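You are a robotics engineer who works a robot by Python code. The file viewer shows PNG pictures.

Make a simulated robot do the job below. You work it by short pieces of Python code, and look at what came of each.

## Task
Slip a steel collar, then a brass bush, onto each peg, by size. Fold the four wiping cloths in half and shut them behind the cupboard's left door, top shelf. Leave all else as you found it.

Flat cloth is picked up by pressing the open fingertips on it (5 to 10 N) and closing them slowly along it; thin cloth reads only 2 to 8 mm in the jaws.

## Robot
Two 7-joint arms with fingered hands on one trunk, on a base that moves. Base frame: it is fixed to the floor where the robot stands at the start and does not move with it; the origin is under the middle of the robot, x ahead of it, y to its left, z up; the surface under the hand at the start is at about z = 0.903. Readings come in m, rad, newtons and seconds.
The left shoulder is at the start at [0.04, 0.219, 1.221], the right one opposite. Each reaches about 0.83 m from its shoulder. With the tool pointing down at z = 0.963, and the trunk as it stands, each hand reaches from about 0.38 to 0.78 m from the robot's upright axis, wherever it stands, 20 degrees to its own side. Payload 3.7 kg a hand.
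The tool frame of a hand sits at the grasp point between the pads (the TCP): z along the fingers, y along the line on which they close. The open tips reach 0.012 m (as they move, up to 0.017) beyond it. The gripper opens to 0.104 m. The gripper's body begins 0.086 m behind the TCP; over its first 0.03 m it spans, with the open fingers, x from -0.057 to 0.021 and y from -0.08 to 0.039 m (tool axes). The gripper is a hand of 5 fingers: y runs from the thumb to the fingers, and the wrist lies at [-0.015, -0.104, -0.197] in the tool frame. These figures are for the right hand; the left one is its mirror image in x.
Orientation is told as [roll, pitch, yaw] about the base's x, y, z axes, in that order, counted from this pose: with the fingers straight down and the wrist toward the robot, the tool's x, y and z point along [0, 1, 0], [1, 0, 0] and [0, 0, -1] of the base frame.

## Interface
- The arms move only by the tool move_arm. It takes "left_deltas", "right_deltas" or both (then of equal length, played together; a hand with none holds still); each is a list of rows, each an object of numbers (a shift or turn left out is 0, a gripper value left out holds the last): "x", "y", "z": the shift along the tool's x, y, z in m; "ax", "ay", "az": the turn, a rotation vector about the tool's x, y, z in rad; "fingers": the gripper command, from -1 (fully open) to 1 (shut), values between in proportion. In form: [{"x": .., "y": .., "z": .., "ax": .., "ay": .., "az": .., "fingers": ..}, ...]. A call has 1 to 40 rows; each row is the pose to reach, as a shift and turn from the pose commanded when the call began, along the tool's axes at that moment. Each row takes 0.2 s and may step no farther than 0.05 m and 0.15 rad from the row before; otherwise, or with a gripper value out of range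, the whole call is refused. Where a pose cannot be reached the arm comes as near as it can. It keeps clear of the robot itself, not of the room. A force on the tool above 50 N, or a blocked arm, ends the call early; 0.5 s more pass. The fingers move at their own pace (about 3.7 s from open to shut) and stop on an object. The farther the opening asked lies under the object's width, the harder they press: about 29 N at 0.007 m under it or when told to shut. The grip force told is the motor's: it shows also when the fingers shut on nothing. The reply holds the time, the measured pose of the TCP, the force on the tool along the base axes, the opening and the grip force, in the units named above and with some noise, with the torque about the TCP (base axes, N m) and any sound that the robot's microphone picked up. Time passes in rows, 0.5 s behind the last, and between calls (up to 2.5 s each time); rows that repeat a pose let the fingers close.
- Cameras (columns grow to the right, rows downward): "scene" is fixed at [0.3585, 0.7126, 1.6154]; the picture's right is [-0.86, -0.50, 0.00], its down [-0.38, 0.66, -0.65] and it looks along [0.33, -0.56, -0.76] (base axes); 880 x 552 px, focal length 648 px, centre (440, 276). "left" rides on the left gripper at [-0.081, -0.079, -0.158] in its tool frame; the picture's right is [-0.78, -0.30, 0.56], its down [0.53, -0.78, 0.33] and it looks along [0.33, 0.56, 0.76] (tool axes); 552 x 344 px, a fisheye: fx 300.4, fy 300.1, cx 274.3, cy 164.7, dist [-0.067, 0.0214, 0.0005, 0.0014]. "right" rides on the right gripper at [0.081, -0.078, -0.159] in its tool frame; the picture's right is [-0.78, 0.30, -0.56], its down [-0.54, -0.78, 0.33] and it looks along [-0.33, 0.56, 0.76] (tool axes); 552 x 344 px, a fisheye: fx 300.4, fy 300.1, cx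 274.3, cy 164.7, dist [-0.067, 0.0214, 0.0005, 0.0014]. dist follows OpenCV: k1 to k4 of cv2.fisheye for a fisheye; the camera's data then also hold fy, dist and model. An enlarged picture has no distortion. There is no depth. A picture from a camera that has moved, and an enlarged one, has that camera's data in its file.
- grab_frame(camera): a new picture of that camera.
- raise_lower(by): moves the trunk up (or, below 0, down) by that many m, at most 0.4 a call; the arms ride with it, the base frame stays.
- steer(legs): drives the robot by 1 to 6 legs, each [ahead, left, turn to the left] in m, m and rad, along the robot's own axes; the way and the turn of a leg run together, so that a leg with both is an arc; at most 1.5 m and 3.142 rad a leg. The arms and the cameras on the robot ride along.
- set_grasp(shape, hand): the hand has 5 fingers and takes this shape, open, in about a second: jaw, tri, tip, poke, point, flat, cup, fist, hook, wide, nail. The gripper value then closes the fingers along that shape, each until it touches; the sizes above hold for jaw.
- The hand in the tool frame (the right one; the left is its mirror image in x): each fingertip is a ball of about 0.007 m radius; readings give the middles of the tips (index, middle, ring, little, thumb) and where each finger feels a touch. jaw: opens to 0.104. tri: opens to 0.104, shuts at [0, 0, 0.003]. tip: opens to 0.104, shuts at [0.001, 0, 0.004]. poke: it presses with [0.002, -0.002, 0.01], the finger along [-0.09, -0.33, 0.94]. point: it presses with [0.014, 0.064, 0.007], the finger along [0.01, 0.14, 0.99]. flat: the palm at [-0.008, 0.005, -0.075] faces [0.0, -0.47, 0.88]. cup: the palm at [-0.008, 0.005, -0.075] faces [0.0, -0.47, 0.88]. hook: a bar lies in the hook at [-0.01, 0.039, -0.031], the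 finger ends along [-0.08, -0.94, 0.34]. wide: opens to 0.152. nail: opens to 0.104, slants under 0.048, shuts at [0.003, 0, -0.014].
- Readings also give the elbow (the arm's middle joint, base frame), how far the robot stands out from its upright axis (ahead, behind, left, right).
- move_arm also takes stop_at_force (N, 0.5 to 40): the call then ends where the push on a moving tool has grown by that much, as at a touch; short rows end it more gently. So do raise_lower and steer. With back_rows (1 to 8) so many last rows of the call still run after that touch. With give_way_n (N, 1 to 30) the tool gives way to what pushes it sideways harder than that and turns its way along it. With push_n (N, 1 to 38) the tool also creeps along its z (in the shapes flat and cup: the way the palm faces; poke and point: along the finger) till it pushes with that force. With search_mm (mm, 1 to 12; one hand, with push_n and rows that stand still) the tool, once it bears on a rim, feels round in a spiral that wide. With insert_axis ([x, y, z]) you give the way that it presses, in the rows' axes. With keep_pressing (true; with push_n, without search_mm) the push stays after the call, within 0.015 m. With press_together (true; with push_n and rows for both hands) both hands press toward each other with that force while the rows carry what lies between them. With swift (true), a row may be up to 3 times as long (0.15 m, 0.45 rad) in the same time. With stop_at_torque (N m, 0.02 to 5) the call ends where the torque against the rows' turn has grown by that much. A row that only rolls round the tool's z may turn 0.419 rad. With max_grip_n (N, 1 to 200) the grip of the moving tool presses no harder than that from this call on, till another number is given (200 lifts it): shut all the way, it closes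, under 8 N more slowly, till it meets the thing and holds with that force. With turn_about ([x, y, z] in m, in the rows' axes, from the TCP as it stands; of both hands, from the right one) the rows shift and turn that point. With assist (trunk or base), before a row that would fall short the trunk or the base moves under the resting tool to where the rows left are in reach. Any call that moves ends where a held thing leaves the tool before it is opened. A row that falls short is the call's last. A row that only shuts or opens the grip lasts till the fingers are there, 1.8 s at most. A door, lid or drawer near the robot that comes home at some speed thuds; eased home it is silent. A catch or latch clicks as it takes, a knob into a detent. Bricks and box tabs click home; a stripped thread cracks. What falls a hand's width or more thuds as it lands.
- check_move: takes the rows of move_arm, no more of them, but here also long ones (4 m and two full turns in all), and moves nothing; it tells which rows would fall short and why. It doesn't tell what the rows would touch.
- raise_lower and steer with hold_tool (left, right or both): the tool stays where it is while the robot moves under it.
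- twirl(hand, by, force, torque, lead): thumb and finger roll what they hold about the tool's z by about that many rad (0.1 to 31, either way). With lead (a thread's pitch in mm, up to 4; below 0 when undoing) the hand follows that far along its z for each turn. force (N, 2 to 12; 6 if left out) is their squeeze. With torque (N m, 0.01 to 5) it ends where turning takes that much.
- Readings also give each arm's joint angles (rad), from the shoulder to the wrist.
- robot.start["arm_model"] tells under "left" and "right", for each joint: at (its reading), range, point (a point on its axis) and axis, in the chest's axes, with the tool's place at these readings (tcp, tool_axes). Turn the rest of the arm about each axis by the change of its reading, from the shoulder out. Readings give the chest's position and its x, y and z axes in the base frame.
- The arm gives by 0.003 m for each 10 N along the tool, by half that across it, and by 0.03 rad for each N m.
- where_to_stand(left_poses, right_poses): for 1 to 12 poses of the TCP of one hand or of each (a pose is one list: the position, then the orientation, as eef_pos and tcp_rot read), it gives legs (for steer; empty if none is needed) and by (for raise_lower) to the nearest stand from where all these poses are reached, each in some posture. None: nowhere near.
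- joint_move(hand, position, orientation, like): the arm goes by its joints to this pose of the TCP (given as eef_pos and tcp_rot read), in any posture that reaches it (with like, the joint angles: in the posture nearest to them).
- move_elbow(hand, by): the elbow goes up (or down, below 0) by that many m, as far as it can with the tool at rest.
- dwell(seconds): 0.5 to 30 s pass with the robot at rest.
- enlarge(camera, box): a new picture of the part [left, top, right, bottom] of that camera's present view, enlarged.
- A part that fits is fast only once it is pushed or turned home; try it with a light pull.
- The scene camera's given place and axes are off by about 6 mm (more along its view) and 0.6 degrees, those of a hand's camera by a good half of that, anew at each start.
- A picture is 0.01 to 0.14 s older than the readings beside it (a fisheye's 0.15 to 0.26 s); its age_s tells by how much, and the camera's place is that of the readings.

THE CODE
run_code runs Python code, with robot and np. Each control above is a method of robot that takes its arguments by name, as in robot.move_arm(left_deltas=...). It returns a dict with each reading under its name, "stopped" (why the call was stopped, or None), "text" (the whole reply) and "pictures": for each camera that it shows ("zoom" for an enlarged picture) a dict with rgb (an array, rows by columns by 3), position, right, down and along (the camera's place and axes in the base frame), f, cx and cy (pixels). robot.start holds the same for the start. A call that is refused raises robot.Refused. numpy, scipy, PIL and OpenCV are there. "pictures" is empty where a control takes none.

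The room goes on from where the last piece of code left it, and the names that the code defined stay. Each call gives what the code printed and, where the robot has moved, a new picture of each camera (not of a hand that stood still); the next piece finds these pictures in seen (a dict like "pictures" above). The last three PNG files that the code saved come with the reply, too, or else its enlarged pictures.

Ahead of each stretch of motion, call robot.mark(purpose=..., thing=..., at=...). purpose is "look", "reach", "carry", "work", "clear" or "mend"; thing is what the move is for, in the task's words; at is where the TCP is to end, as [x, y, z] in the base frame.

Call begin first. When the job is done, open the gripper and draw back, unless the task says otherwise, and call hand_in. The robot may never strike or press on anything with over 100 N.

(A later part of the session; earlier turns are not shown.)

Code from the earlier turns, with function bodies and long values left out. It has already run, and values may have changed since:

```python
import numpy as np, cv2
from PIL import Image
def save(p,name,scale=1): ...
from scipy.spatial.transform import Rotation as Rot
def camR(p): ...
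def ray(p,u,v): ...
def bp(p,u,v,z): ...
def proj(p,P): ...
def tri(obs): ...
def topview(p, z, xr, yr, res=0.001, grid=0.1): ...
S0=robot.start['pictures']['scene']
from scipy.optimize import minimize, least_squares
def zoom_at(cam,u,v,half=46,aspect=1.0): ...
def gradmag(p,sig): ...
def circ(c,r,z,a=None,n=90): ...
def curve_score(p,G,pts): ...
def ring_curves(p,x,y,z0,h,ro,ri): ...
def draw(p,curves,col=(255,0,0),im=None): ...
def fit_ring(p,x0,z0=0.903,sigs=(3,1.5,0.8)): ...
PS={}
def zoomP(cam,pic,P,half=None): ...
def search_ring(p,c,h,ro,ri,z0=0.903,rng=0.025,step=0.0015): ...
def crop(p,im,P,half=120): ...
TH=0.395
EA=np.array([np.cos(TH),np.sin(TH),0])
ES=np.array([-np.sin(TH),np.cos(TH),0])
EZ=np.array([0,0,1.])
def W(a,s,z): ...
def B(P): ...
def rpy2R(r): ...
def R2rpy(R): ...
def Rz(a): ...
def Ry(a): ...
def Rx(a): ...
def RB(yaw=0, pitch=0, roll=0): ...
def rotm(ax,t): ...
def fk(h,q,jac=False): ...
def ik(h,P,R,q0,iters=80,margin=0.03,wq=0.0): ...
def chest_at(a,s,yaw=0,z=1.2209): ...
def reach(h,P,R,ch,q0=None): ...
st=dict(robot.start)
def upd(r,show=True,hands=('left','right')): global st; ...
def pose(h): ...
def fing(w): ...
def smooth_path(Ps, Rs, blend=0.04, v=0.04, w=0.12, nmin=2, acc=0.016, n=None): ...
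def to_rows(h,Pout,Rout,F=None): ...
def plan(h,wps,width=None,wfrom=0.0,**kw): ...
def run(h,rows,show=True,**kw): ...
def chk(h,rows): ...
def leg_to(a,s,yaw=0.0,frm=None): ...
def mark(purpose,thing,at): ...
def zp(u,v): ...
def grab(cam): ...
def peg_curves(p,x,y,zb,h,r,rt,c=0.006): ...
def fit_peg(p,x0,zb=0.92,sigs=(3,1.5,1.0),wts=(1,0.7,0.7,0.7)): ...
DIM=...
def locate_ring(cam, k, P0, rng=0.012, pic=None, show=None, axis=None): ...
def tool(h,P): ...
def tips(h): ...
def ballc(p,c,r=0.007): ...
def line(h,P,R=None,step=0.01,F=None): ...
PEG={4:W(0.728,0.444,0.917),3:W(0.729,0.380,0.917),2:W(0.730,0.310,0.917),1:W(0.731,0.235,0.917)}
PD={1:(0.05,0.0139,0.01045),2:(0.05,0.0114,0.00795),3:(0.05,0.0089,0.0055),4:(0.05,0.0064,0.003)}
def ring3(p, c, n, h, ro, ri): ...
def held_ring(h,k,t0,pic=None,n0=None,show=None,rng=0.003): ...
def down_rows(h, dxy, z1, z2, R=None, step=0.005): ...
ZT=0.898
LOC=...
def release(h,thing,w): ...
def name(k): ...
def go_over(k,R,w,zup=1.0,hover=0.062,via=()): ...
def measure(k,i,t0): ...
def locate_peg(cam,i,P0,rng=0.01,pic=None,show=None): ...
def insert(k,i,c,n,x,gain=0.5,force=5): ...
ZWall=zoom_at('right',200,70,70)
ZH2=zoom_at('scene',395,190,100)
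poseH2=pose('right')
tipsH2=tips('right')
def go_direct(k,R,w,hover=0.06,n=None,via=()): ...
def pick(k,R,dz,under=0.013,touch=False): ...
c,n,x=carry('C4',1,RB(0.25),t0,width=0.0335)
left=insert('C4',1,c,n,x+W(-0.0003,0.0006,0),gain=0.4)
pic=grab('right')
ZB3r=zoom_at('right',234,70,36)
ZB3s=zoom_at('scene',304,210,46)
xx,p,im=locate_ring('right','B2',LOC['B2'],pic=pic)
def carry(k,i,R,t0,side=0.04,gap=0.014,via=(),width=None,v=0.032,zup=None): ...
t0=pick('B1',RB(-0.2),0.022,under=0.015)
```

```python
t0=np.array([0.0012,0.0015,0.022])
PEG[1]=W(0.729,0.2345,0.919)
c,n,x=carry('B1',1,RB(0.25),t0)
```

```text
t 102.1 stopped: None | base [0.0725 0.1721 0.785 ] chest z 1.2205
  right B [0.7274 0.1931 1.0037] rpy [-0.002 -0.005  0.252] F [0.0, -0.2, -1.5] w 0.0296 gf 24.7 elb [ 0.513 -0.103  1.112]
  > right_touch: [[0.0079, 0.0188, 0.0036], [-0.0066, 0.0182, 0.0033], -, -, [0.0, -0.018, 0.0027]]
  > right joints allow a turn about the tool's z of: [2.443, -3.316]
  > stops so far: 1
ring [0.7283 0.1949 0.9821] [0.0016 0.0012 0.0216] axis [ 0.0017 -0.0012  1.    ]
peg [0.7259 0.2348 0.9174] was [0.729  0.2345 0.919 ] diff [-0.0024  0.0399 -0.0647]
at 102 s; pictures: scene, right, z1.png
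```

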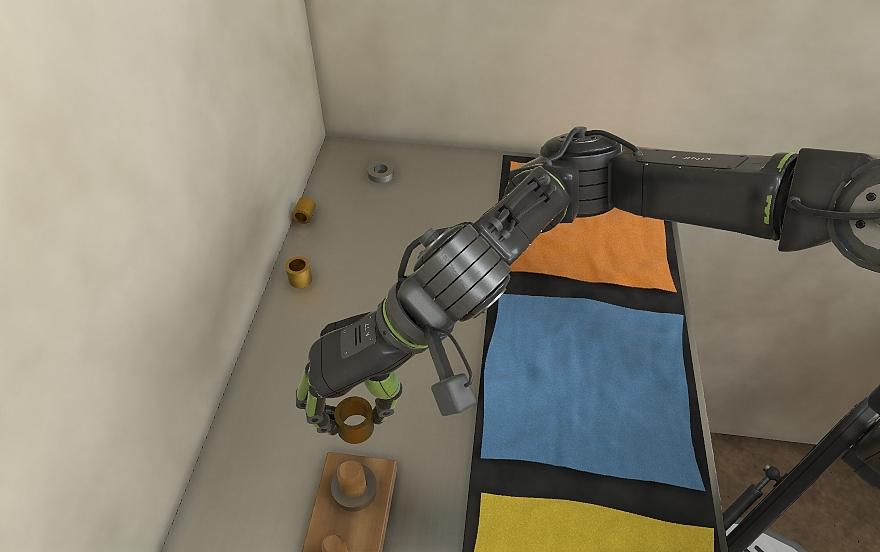

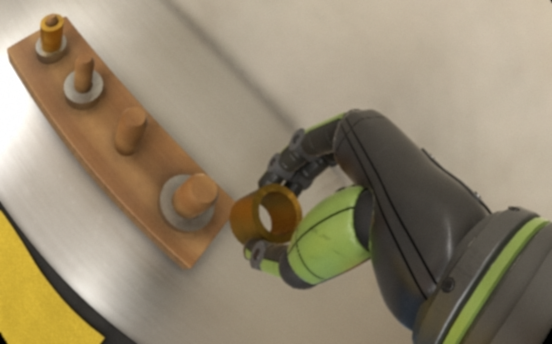

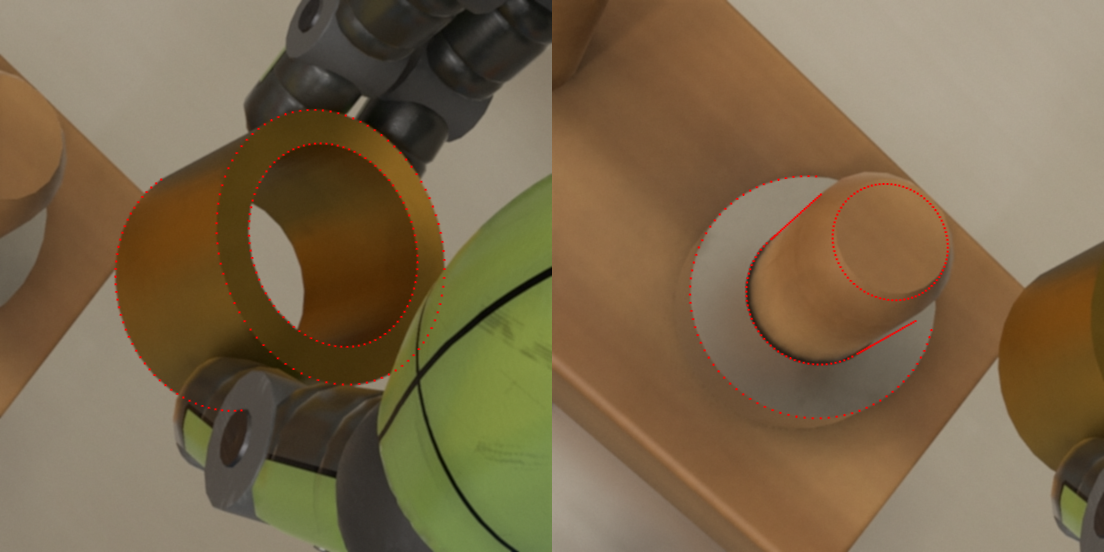

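```python
left=insert('B1',1,c,n,x+W(0.0005,0.0003,0),gain=0.5)
if left<0.003:
    release('right','brass bush',0.054)
    LOC['C1']=W(0.808,-0.303,ZT)
    go_over('C1',RB(-0.25),0.060,hover=0.055)
```

```text
t 106.5 stopped: stopped in row 18 (right hand): the force on the tool changed by as much as was asked; the commanded pose now lies on the row's line, as far along as the tool got | base [0.0725 0.1721 0.783 ] chest z 1.2205
  right B [0.7254 0.2341 0.964 ] rpy [-0.002 -0.007  0.253] F [0.5, 1.1, -1.4] w 0.0293 gf 22.3 elb [ 0.516 -0.068  1.08 ]
  > right_touch: [[0.0094, 0.0193, 0.0042], [-0.0074, 0.0181, 0.0035], -, -, [0.0009, -0.0177, 0.0035]]
  > right joints allow a turn about the tool's z of: [2.443, -2.618]
  > stops so far: 1
  > stopped in row 18 (right hand): the force on the tool changed by as much as was asked; the commanded pose now lies on the row's line, as far along as the tool got
above the seat by 13.0 mm
at 107 s; pictures: scene, right, z2.png
```

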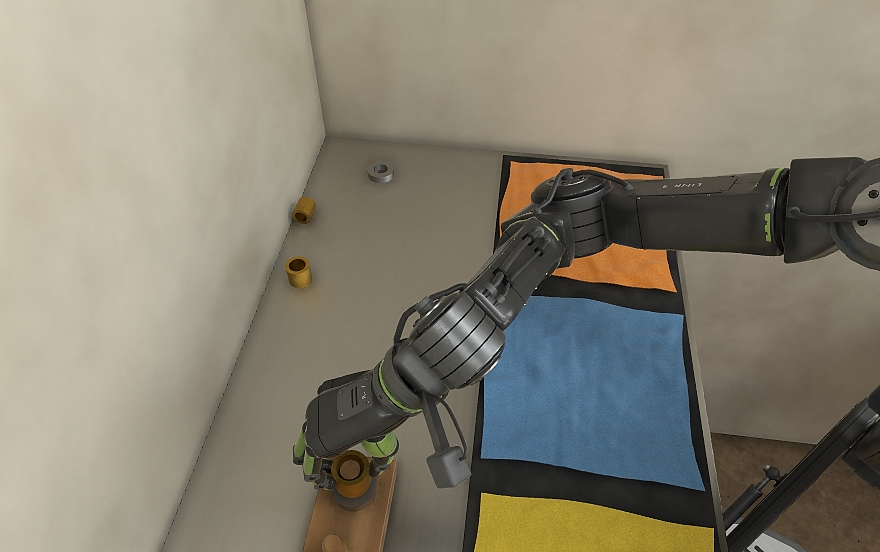

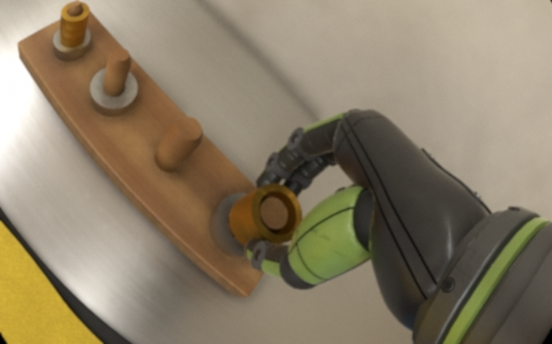

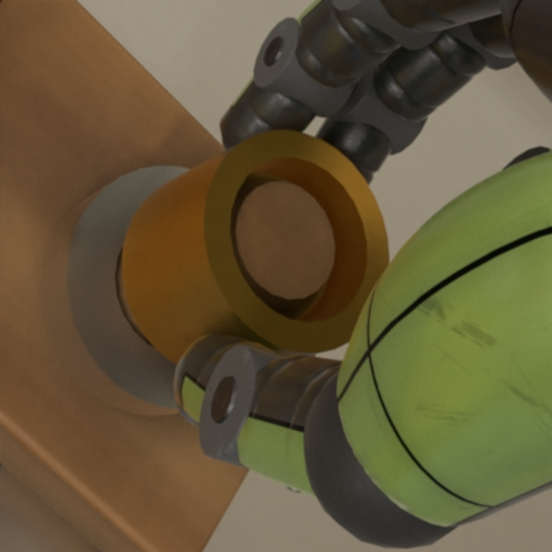

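```python
P,R=pose('right');z_goal=P[2]-0.013
r=run('right',line('right',P+[0,0.0005,-0.015],step=0.004),stop_at_force=8)
left=pose('right')[0][2]-z_goal;print(left)
if left<0.003:
    release('right','brass bush',0.054)
    LOC['C1']=W(0.808,-0.303,ZT)
    go_over('C1',RB(-0.25),0.060,hover=0.055)
```

```text
t 107.8 stopped: None | base [0.0725 0.1721 0.785 ] chest z 1.2205
  right B [0.7251 0.2343 0.9512] rpy [ 0.    -0.009  0.253] F [0.4, 0.2, 3.8] w 0.0293 gf 23.9 elb [ 0.512 -0.068  1.075]
  > right_touch: [[0.0077, 0.0187, 0.0038], [-0.0072, 0.0182, 0.0034], -, -, [0.0008, -0.0176, 0.0029]]
  > right joints allow a turn about the tool's z of: [2.443, -2.618]
  > stops so far: 1
0.000200000000000089
t 115.1 stopped: None | base [0.0725 0.1721 0.785 ] chest z 1.2203
  right B [ 0.8066 -0.3033  0.9528] rpy [-0.007  0.002 -0.254] F [0.0, -0.2, -0.1] w 0.0593 gf 0.1 elb [ 0.43  -0.19   1.101]
  > right joints allow a turn about the tool's z of: [1.222, -0.524]
  > stops so far: 1
C1 [ 0.81   -0.3039  0.9006] tool [0.0007 0.0036 0.0522]
at 115 s; pictures: scene, right, z1.png
```

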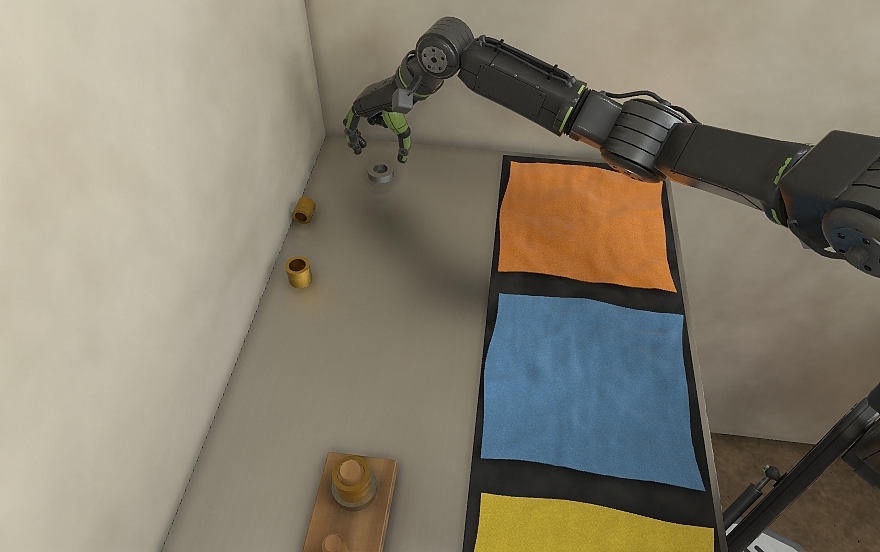

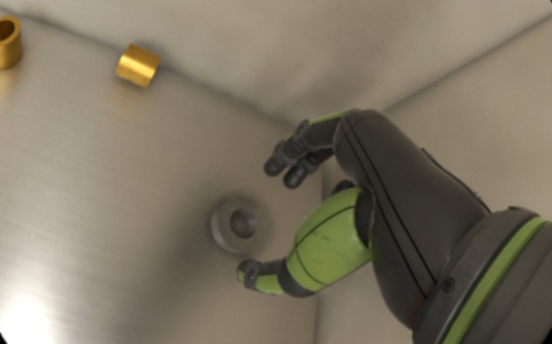

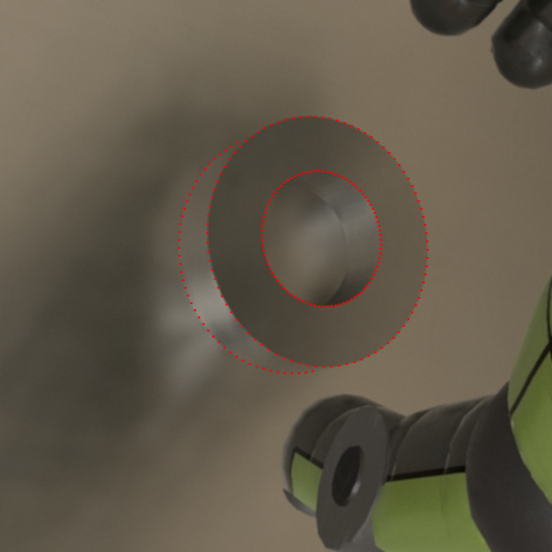

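```python
pic=grab('right');RW3=pic;ZB3r2=zoom_at('right',139,65,36)
t0=pick('C1',RB(-0.25),0.0115,under=0.014,touch=True)
assert st['right_gripper_force']>8
t0=np.array([0.0012,0.0,0.0135])
PEG[2]=W(0.727,0.310,0.918)
c,n,x=carry('C1',2,RB(0.3),t0)
```

```text
down to 0.012628563121498626 stopped in row 9 (right hand): the force on the tool changed by as much as was asked; the commanded pose now lies on the row's line, as far along as the tool got
t 119.5 stopped: None | base [0.0725 0.1721 0.785 ] chest z 1.2204
  right B [ 0.8109 -0.3043  0.9136] rpy [ 0.005  0.    -0.245] F [0.1, -0.1, 0.3] w 0.0355 gf 15.8 elb [ 0.433 -0.185  1.095]
  > right_touch: [[0.0079, 0.0196, 0.0045], [-0.0079, 0.0211, 0.0035], -, -, [-0.0006, -0.0217, 0.0035]]
  > right joints allow a turn about the tool's z of: [1.222, -0.349]
  > stops so far: 1
[[0.009, 0.025, 0.0036], [-0.0094, 0.0254, 0.0039], [-0.0244, -0.0049, -0.0653], [-0.0371, -0.0061, -0.0702], [0.0001, -0.0257, 0.0031]]
t 125.5 stopped: None | base [0.0725 0.1721 0.785 ] chest z 1.2205
  right B [0.7286 0.2675 0.9927] rpy [-0.007 -0.002  0.298] F [-0.3, -0.3, -1.0] w 0.0339 gf 18.2 elb [ 0.528 -0.027  1.077]
  > right_touch: [[0.0068, 0.0197, 0.0038], [-0.0084, 0.0206, 0.0046], -, -, [-0.0009, -0.0208, 0.0023]]
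  > right joints allow a turn about the tool's z of: [0.698, -2.443]
  > stops so far: 1
ring [0.7303 0.2666 0.9789] [-0.0013  0.0013  0.0138] axis [-0.0004 -0.0099  1.    ]
peg [0.7266 0.3101 0.918 ] was [0.727 0.31  0.918] diff [-0.0037  0.0435 -0.0608]
at 125 s; pictures: scene, right, z1.png
```

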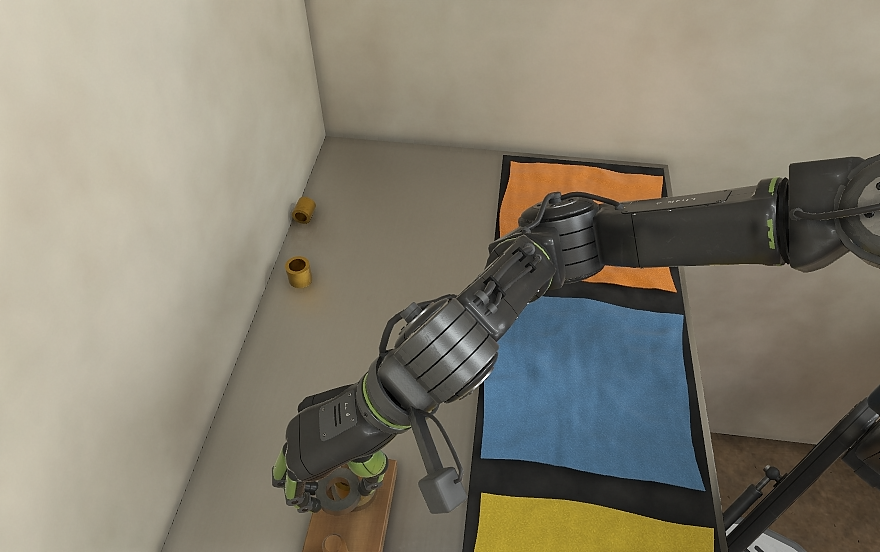

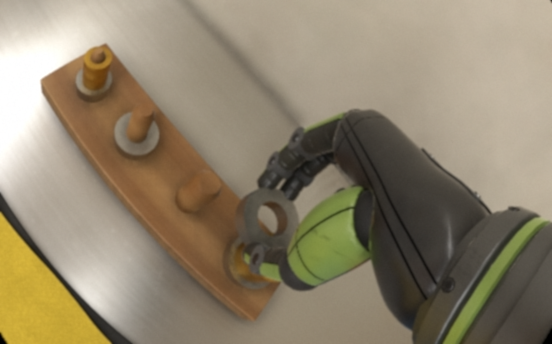

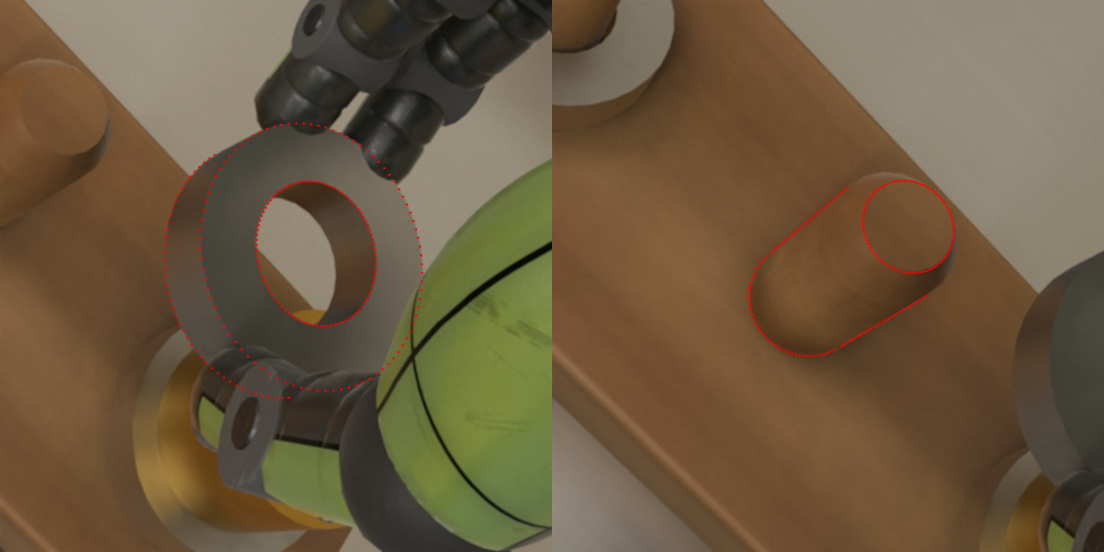

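```python
left=insert('C1',2,c,n,x,gain=0.5,force=7)
```

```text
t 130.7 stopped: None | base [0.0725 0.1721 0.785 ] chest z 1.2206
  right B [0.7248 0.3123 0.9317] rpy [-0.005 -0.003  0.298] F [0.9, 0.9, 3.8] w 0.0343 gf 19.2 elb [0.519 0.007 1.048]
  > right_touch: [[0.0072, 0.019, 0.0042], [-0.0081, 0.0219, 0.0036], -, -, [-0.0003, -0.0222, 0.004]]
  > right joints allow a turn about the tool's z of: [1.92, -2.094]
  > stops so far: 1
above the seat by -0.2 mm
at 131 s; pictures: scene, right, z2.png
```

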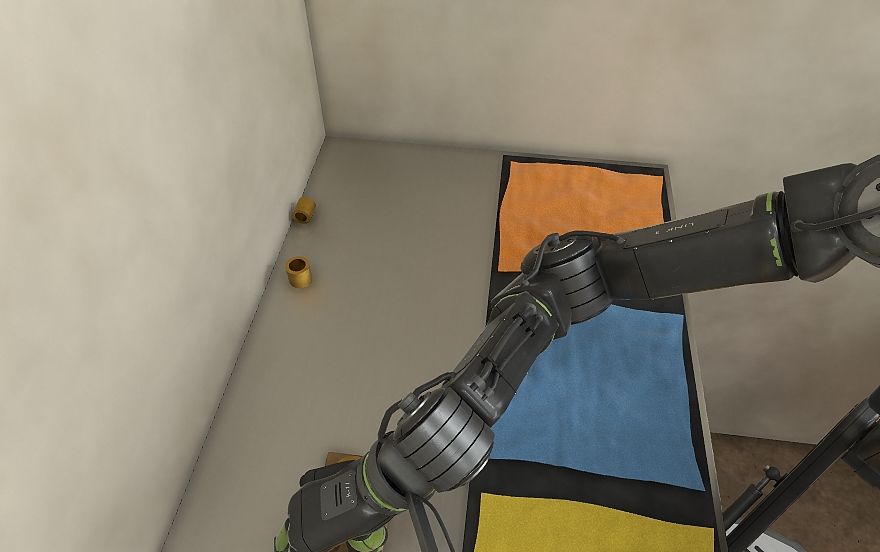

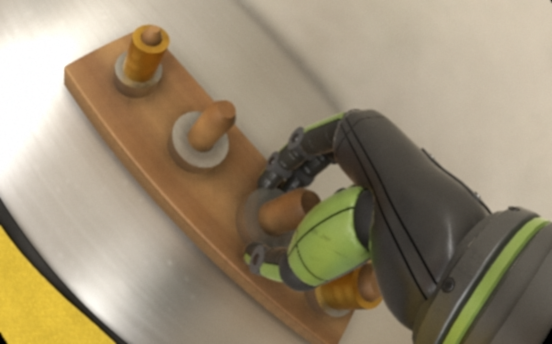

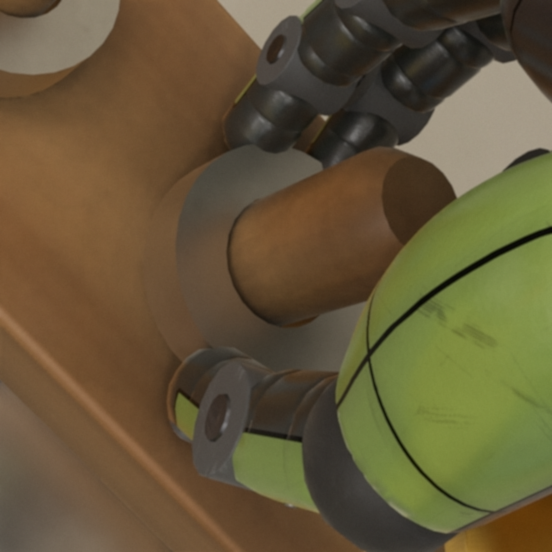

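```python
true={'C2':W(0.689,-0.031,ZT),'C3':W(0.8024,0.0544,ZT),'B3':W(0.7799,-0.0707,ZT),'B2':W(0.878,-0.060,ZT),'B1':W(0.7524,-0.2223,ZT),'C4':W(0.7005,0.1025,ZT),'C1':W(0.809,-0.3039,ZT),'B4':W(0.8055,0.261,ZT)}
obs=[]
for k,P in true.items():
    q=PS[k];obs.append((P+[0,0,q[2]],proj(S0,[q[0],q[1],0.903+q[2]])))
for t,uv in ((tipsH2[0],(299,452)),(tipsH2[1],(307,425)),(tipsH2[4],(429,451))):
    obs.append((t,proj(S0,ZH2['position']+ray(ZH2,*uv))))
def fixS(p,c=None):
    c=SC if c is None else c
    q=dict(p);Rr=Rot.from_rotvec(c[3:]).as_matrix();q['position']=np.array(p['position'])+c[:3]
    for k in ('right','down','along'): q[k]=Rr@np.array(p[k])
    return q
res=lambda c:np.r_[np.concatenate([(proj(fixS(S0,c),P)-uv) for P,uv in obs])/1.0,c[:3]/0.008,c[3:]/0.012]
o=least_squares(res,np.zeros(6),x_scale=0.01);SC=o.x;print(SC,np.abs(o.fun).round(1))
# wall line
for uv in ((0,46),(250,232),(500,420)): print('wall',B(bp(ZWall,*uv,ZT)))
for uv in ((0,112),(190,224),(420,358),(551,433)): print('wall',B(bp(ZB3r,*uv,ZT+0.001)))
Sf=fixS(S0)
for uv in ((326,136),(162,551),(503,148),(668,164),(722,551)): print('scene',B(bp(Sf,*uv,ZT)))
# lying bush
def lying_curves(p,c,ang,k='B3'):
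    h,ro,ri=DIM[k];n=np.array([np.cos(ang),np.sin(ang),0]);o=np.array(p['position'])-c
    if o@n<0:n=-n
    out=ring3(p,c-n*h/2,n,h,ro,ri)
    e1=o-n*(o@n);D=np.linalg.norm(e1);e1/=D;e2=np.cross(n,e1);da=np.arccos(ro/D)
    for sg in (1,-1): out.append(c+np.linspace(-h/2,h/2,30)[:,None]*n+ro*(np.cos(da)*e1+sg*np.sin(da)*e2))
    return out
def fit_lying(p,c0,ang0,rng=0.008):
    sc=lambda G,q,k=1:sum(w*curve_score(p,G,c[::k]) for w,c in zip((1,1,0.6,0.6,0.6),lying_curves(p,q[:3],q[3]*20)))
    x=np.r_[c0,ang0/20];G=gradmag(p,3);g=np.arange(-rng,rng+1e-9,0.001)
    x=max((x+[a,b,0,0] for a in g for b in g),key=lambda q:sc(G,q,3))
    for sg in (3,1.5,1):
        G=gradmag(p,sg);x=minimize(lambda q:-sc(G,q),x,method='Nelder-Mead',options=dict(initial_simplex=np.vstack([x,x+np.eye(4)*0.0005*sg]),xatol=1e-5,fatol=1e-5,maxiter=2000)).x
    return x[:3],x[3]*20,draw(p,lying_curves(p,x[:3],x[3]*20))
c0=bp(ZB3r,293,300,ZT+0.0145);cl,al,im=fit_lying(ZB3r,c0,TH+np.pi/2);print('lying',B(cl),al-TH);Image.fromarray(im).save('z1.png')
# finger joints in the tool frame
Z=fixS(ZH2);P,R=poseH2
def onplane(uv,xt):
    d=ray(Z,*uv);o=Z['position'];t=(xt-(o-P)@R[:,0])/(d@R[:,0]);return (o+t*d-P)@R
for n_,uv,xt in (('i tip',(299,452),0.009),('i DIP',(281,441),0.017),('i PIP',(263,407),0.017),('i MCP',(275,337),0.012),('m PIP',(246,376),-0.001),('t tip',(429,451),0),('t IP',(441,436),0.009),('t MCP',(446,385),0),('t CMC',(405,325),0),('knuckle',(272,295),0.0),('ring DIP',(371,357),-0.017),('cam',(502,320),0.081),('wrist',(600,180),0.035)):
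    print(n_,onplane(uv,xt))
```

```text
[-0.     -0.0165 -0.0072 -0.0029  0.0049  0.0095] [0.5 0.6 0.3 0.3 0.  1.1 1.4 1.  0.9 0.4 0.2 0.2 0.5 0.8 0.1 1.2 0.8 0.6 0.8 0.2 0.2 0.3 0.  2.1 0.9 0.2 0.4 0.8]
wall [0.9193 0.137  0.898 ]
wall [0.9204 0.0575 0.898 ]
wall [ 0.9209 -0.0413  0.898 ]
wall [ 0.9238 -0.1376  0.899 ]
wall [ 0.9238 -0.1693  0.899 ]
wall [ 0.9242 -0.212   0.899 ]
wall [ 0.9247 -0.2386  0.899 ]
scene [ 0.9239 -0.3889  0.898 ]
scene [0.9165 0.3238 0.898 ]
scene [ 0.6122 -0.4014  0.898 ]
scene [ 0.3319 -0.3996  0.898 ]
scene [0.3301 0.2399 0.898 ]
lying [ 0.9065 -0.1849  0.9123] 1.5280157179258436
i tip [0.009  0.0312 0.0051]
i DIP [ 0.017   0.0363 -0.0105]
i PIP [ 0.017   0.0423 -0.033 ]
i MCP [ 0.012   0.0325 -0.0749]
m PIP [-0.001   0.0551 -0.034 ]
t tip [ 0.     -0.0318  0.0043]
t IP [ 0.009  -0.0406 -0.0173]
t MCP [-0.     -0.0426 -0.0429]
t CMC [ 0.     -0.0255 -0.079 ]
knuckle [ 0.      0.0351 -0.0894]
ring DIP [-0.017  -0.0028 -0.0392]
cam [ 0.081  -0.0858 -0.1653]
wrist [ 0.035  -0.1172 -0.2003]
at 131 s; pictures: z1.png
```

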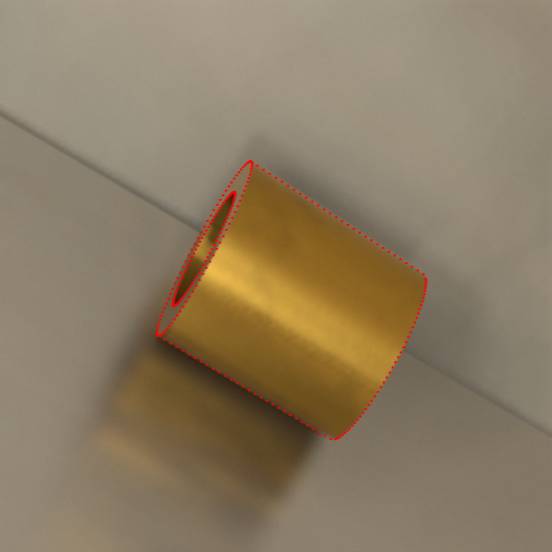

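```python
def hand_spheres(w,shape='tri',h='right'):
    d=(w-0.048)/2
    ix=0.009 if shape=='tri' else 0.003
    S=[(ix,.031+d,.004,.0075),(ix+.001,.038+.8*d,-.011,.009),(.008,.044+.55*d,-.033,.0095),(.008,.033,-.075,.012),
       (0,-.032-d,.003,.0085),(0,-.041-.8*d,-.017,.0105),(0,-.043-.5*d,-.043,.012),(0,-.034-.3*d,-.06,.016),
       (-.015,-.071,-.153,.042),(-.015,-.104,-.197,.056),(.083,-.085,-.168,.026),(-.01,.03,-.082,.012),(-.028,.028,-.08,.012),(-.046,.025,-.082,.012)]
    if shape in('tri','jaw'): S+=[(-.009,.031+d,.004,.0075),(-.009,.043+.8*d,-.011,.009),(-.009,.055+.55*d,-.034,.0095)]
    else: S+=[(-.011,.028,-.034,.0095),(-.011,0,-.036,.009)]
    if shape=='jaw': S+=[(-.028,.031+d,.0,.0075),(-.028,.05+.55*d,-.036,.0095),(-.043,.03+d,-.015,.0075),(-.046,.04+.55*d,-.045,.009)]
    else: S+=[(-.028,.026,-.037,.0095),(-.026,-.003,-.039,.009),(-.045,.02,-.045,.0095),(-.04,0,-.046,.009)]
    for x_ in (-.046,.012):
        for y_,z_ in ((.027,-.098),(-.02,-.11),(-.06,-.11)): S.append((x_,y_,z_,.012))
    S=np.array(S)
    if h=='left': S[:,0]*=-1
    return S
def wall_a(s): return 0.9215-0.011*s
def clear(P,R,w,shape='tri'):
    S=hand_spheres(w,shape);Q=B(S[:,:3]@R.T+P)
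    a=wall_a(Q[:,1])-Q[:,0]-S[:,3];z=Q[:,2]-S[:,3]-ZT
    return a.min(),int(a.argmin()),z.min(),int(z.argmin())
def RL(yaw,lean,pitch=0): # lean>0: the hand leans to the index side
    return RB(yaw,pitch)@Ry(-lean)
print((RL(0,0.3)@[0,0,-1])@np.array([EA,ES,EZ]).T)
def chest(): return np.array(st['chest position']),np.array(st['chest axes']).T
qn=np.array(st['right_joint angles'])
for yaw,lean in ((-1.0,-0.15),(-1.1,-0.2),(-1.2,-0.25),(-1.3,-0.3),(-1.2,-0.2),(1.45,0.45),(1.57,0.5)):
    R=RL(yaw,lean);P=LOC['B2']+[0,0,0.021];q,e,pts=reach('right',P,R,chest(),qn)
    print(yaw,lean,np.round(clear(P,R,0.05),3),'ik %.4f'%e,q.round(2),B(pts[3]).round(2))
for yaw,lean in ((-1.6,-0.65),(-1.6,-0.75),(1.53,0.8),(1.53,0.9)):
    R=RL(yaw,lean);P=cl-R@[0,0,0.004];q,e,pts=reach('right',P,R,chest(),qn)
    print('B3',yaw,lean,np.round(clear(P,R,0.046,'tip'),3),'ik %.4f'%e,q.round(2),B(pts[3]).round(2))
```

```text
[0.     0.2955 0.9553]
-1.0 -0.15 [ 0.009  1.     0.007 14.   ] ik 0.0001 [ 0.43  1.14 -0.19  1.1   0.47 -1.41  1.52] [ 0.51 -0.1   1.1 ]
-1.1 -0.2 [ 0.012  1.     0.007 14.   ] ik 0.0001 [ 0.41  1.08 -0.1   1.11  0.37 -1.46  1.6 ] [ 0.51 -0.1   1.09]
-1.2 -0.25 [ 0.013 10.     0.006 14.   ] ik 0.0001 [ 0.41  1.05 -0.06  1.12  0.31 -1.5   1.69] [ 0.51 -0.09  1.08]
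-1.3 -0.3 [ 0.012 10.     0.006 14.   ] ik 0.0002 [ 0.42  1.02 -0.04  1.12  0.25 -1.53  1.8 ] [ 0.51 -0.09  1.08]
-1.2 -0.2 [ 0.004 10.     0.007 14.   ] ik 0.0001 [ 0.48  1.04 -0.11  1.07  0.3  -1.52  1.65] [ 0.51 -0.08  1.09]
1.45 0.45 [ 0.012 19.     0.005  0.   ] ik 0.0001 [ 0.5   1.39 -0.68  0.71  2.33 -0.95 -1.9 ] [ 0.51 -0.14  1.17]
1.57 0.5 [ 0.017 19.     0.005  0.   ] ik 0.0001 [ 0.6   1.37 -0.78  0.63  2.42 -1.03 -2.1 ] [ 0.51 -0.13  1.17]
B3 -1.6 -0.65 [0.008 4.    0.007 4.   ] ik 0.0001 [ 0.18  1.09  0.11  0.98  0.17 -1.22  2.21] [ 0.49 -0.12  1.08]
B3 -1.6 -0.75 [0.008 4.    0.007 4.   ] ik 0.0001 [ 0.08  1.05  0.21  1.05  0.08 -1.18  2.3 ] [ 0.47 -0.13  1.07]
B3 1.53 0.8 [0.01  0.    0.005 0.   ] ik 0.0150 [ 0.55  1.28 -0.72  0.13 -0.42  1.15  0.46] [ 0.51 -0.12  1.14]
B3 1.53 0.9 [0.01  0.    0.004 0.   ] ik 0.0082 [ 0.6   1.29 -1.44  0.13  0.37  1.13  0.29] [ 0.51 -0.12  1.13]
at 131 s; pictures: none, as the robot has not moved
```

```python
def rows_world(h,rows):
    P0,R0=pose(h)
    return [(P0+R0@[r.get('x',0),r.get('y',0),r.get('z',0)],R0@Rot.from_rotvec([r.get('ax',0),r.get('ay',0),r.get('az',0)]).as_matrix()) for r in rows]
def okrows(h,rows):
    t=robot.check_move(**{h+'_deltas':rows})['text'].split('\n')[0]
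    assert t.startswith('every row'),robot.check_move(**{h+'_deltas':rows})['text']
release('right','steel collar',0.058)
RB2=RL(-1.12,-0.27);P,R0=pose('right');C=LOC['B2']
mark('reach','brass bush',C+[0,0,0.022])
rows=plan('right',[(np.r_[P[:2],1.0],R0),(W(0.76,0.17,1.0),RL(-0.2,-0.08)),(W(0.83,-0.04,0.98),RB2),(C+W(-0.012,0,0.066),RB2)],width=0.05,wfrom=0.08,blend=0.03)
print(min(clear(p,r,0.058)[0] for p,r in rows_world('right',rows)));okrows('right',rows)
r=run('right',rows)
xx,p,im=locate_ring('right','B2',C,rng=0.008,show='z1.png');print(B(xx));LOC['B2']=xx
save(zoom_at('scene',320,220,110),'z2.png')
```

```text
0.024165931756400146
t 137.8 stopped: None | base [0.0725 0.1721 0.785 ] chest z 1.2204
  right B [ 0.8644 -0.0601  0.9614] rpy [ 0.27  -0.001 -1.114] F [0.0, -0.3, -0.4] w 0.0495 gf 0.0 elb [ 0.495 -0.115  1.089]
  > right joints allow a turn about the tool's z of: [1.047, -2.269]
  > stops so far: 1
[ 0.8776 -0.0649  0.8993]
at 138 s; pictures: scene, right, z1.png, z2.png
```

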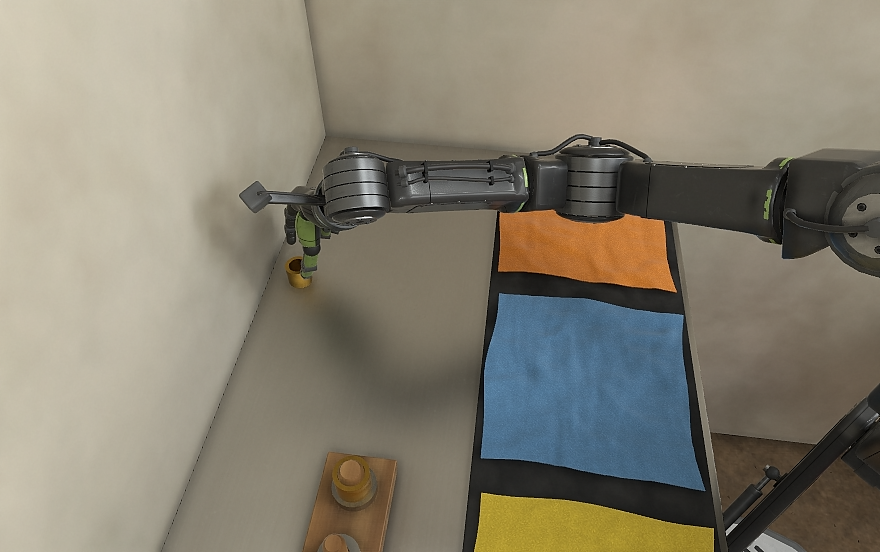

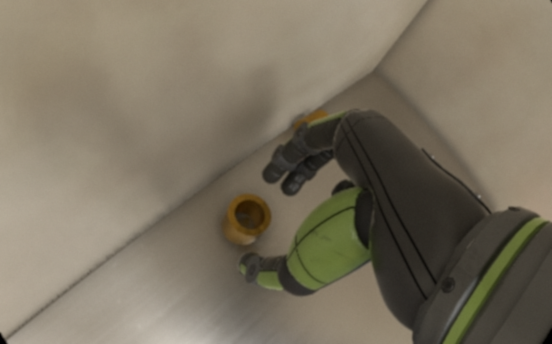

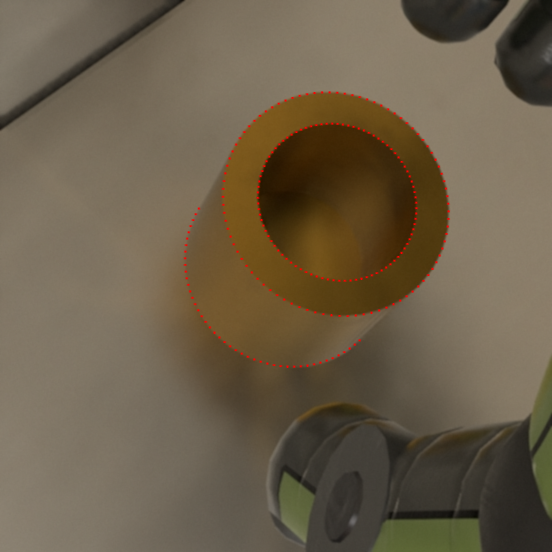

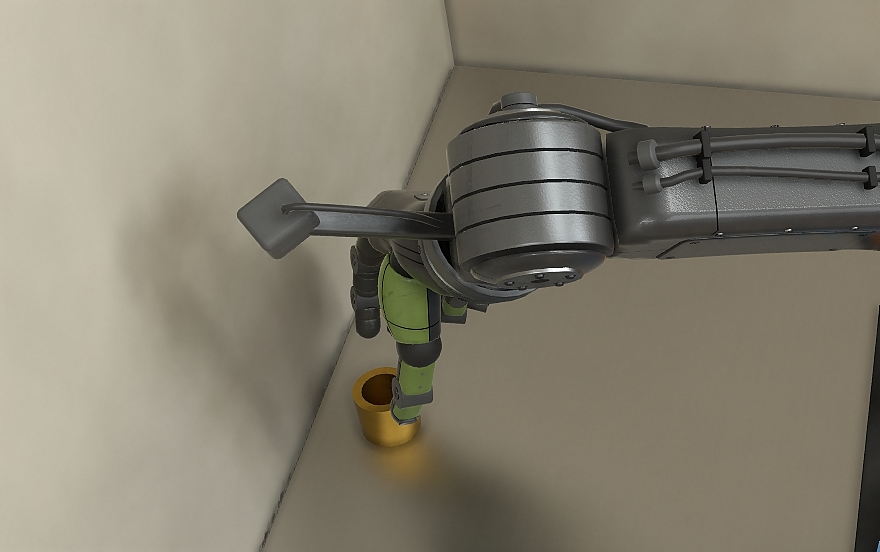

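```python
C=LOC['B2'];T=C+[0,0,0.0175]-RB2@[0.0012,0.0,0.0035];P,R0=pose('right')
print(clear(T,RB2,0.05))
r=run('right',down_rows('right',T-P,C[2]+0.046,T[2],RB2),stop_at_force=4)
assert not r['stopped']
f=fing(0.0337-0.015)
r=run('right',[dict(fingers=f)]*2);t0=tool('right',C);print(t0)
assert st['right_gripper_force']>8
c,n,im=held_ring('right','B2',t0,show='z1.png');print(B(c),tool('right',c),B(n))
```

```text
(np.float64(0.01491436197815211), 1, np.float64(0.008099425300588714), 14)
t 140.4 stopped: None | base [0.0725 0.1721 0.785 ] chest z 1.2209
  right B [ 0.8759 -0.0662  0.9198] rpy [ 0.27   0.    -1.124] F [0.0, -0.2, -0.3] w 0.0495 gf 0.2 elb [ 0.496 -0.105  1.079]
  > right joints allow a turn about the tool's z of: [0.873, -1.222]
  > stops so far: 1
t 141.9 stopped: None | base [0.0725 0.1721 0.785 ] chest z 1.2209
  right B [ 0.8759 -0.0661  0.9197] rpy [ 0.27   0.    -1.124] F [0.0, 0.0, -0.3] w 0.0246 gf 27.1 elb [ 0.496 -0.105  1.079]
  > right_touch: [[0.0071, 0.0175, 0.0025], [-0.0068, 0.0168, 0.006], -, -, [0.0002, -0.0156, 0.0015]]
  > right joints allow a turn about the tool's z of: [0.873, -1.222]
  > stops so far: 1
[-0.0035 -0.0003  0.0202]
[ 0.8787 -0.0665  0.8994] [-0.0031  0.0016  0.0202] [ 0.002  -0.0299  0.9996]
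at 142 s; pictures: scene, right, z1.png
```

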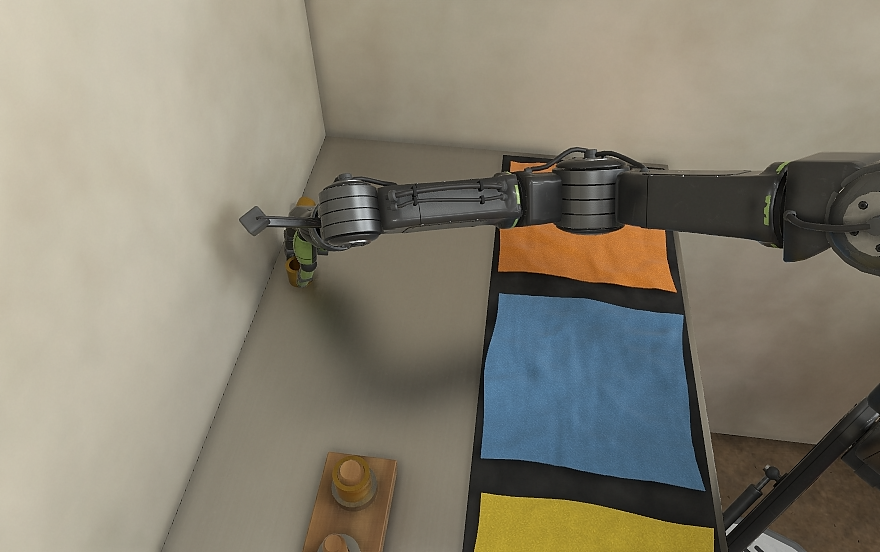

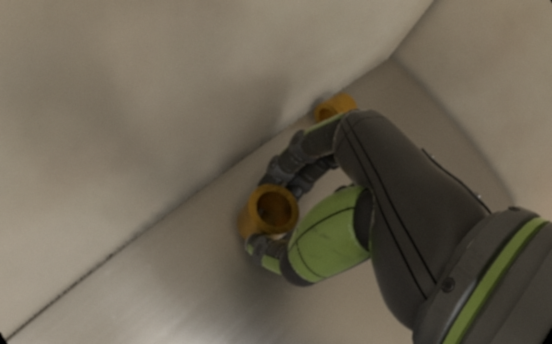

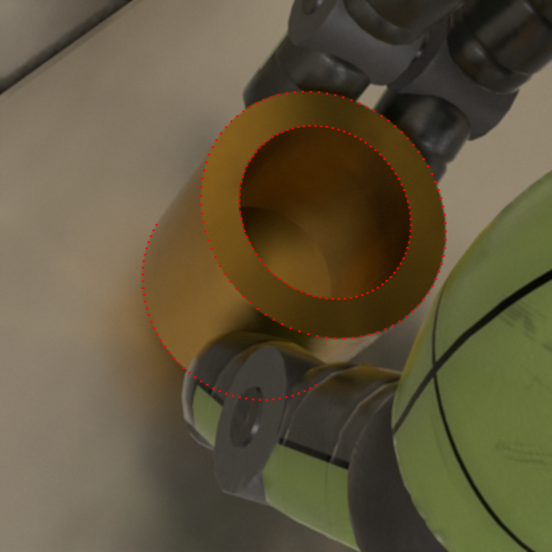

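```python
t0=tool('right',c);Rp=RL(-0.1,-0.27);P,R0=pose('right')
T=PEG[2]+[0,0,0.065]-Rp@t0-ES*0.035
mark('carry','brass bush',PEG[2]+[0,0,0.012]-Rp@t0)
rows=plan('right',[(P+W(-0.02,0,0.035),R0),(W(0.75,0.13,T[2]),RL(-0.4,-0.27)),(T,Rp)],blend=0.04,v=0.032,acc=0.008)
print(min(clear(p,r,0.03)[0] for p,r in rows_world('right',rows)));okrows('right',rows)
r=run('right',rows);assert not r['stopped']
c,n,x=measure('B2',2,t0)
```

```text
0.020220404992338355
t 146.3 stopped: None | base [0.0725 0.1721 0.785 ] chest z 1.2207
  right B [0.7261 0.2725 1.0032] rpy [ 0.265  0.    -0.107] F [0.1, 0.1, -1.5] w 0.0238 gf 21.0 elb [ 0.518 -0.029  1.059]
  > right_touch: [[0.0061, 0.0173, 0.0035], [-0.0062, 0.0159, 0.0056], -, -, [0.0004, -0.0157, 0.0029]]
  > right joints allow a turn about the tool's z of: [1.92, -3.84]
  > stops so far: 1
ring [0.7276 0.2761 0.9826] [-0.0018  0.0011  0.0209] axis [ 0.0142 -0.0289  0.9995]
peg [0.7266 0.3104 0.9182] was [0.7266 0.3101 0.918 ] diff [-0.001   0.0343 -0.0644]
at 146 s; pictures: scene, right, z1.png
```

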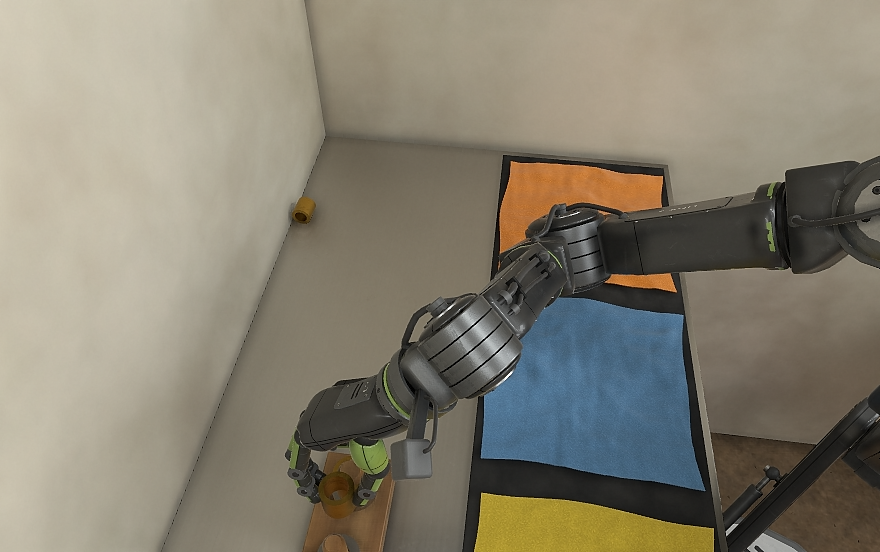

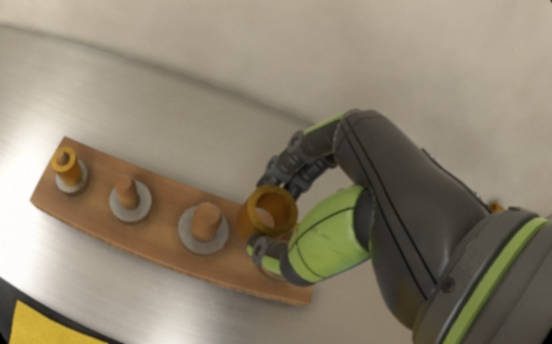

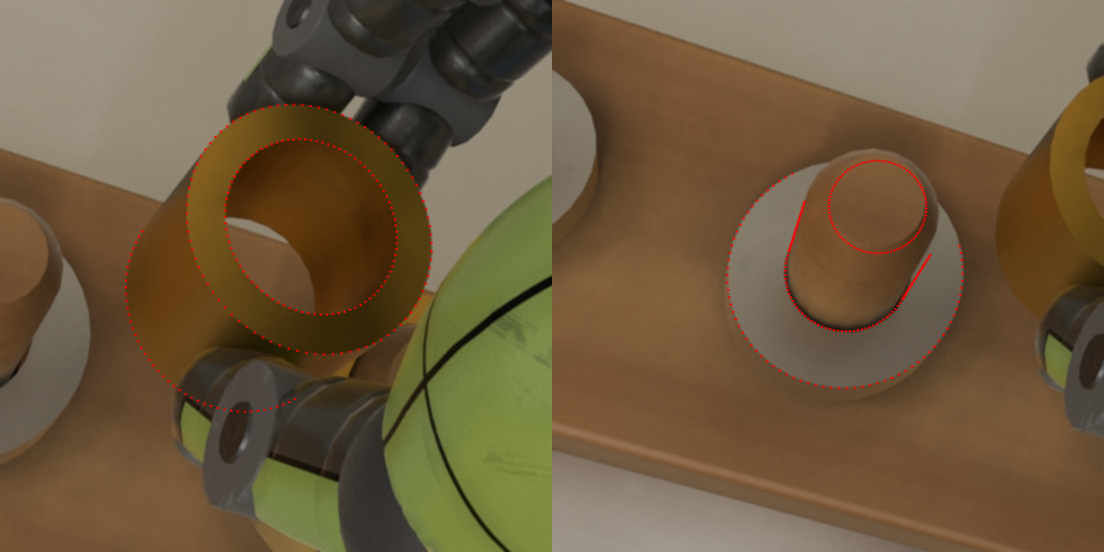

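```python
left=insert('B2',2,c,n,x+W(0.0004,0.0003,0),gain=0.8,force=8)
```

```text
t 150.7 stopped: None | base [0.0725 0.1721 0.785 ] chest z 1.2207
  right B [0.7249 0.3084 0.9508] rpy [ 0.251 -0.016 -0.098] F [0.6, 0.7, 3.7] w 0.0242 gf 22.9 elb [ 0.508 -0.002  1.036]
  > right_touch: [[0.0076, 0.0171, 0.0044], [-0.0058, 0.0155, 0.0059], -, -, [0.0009, -0.0146, 0.0027]]
  > right joints allow a turn about the tool's z of: [2.094, -3.142]
  > stops so far: 1
above the seat by -0.1 mm
at 151 s; pictures: scene, right, z2.png
```

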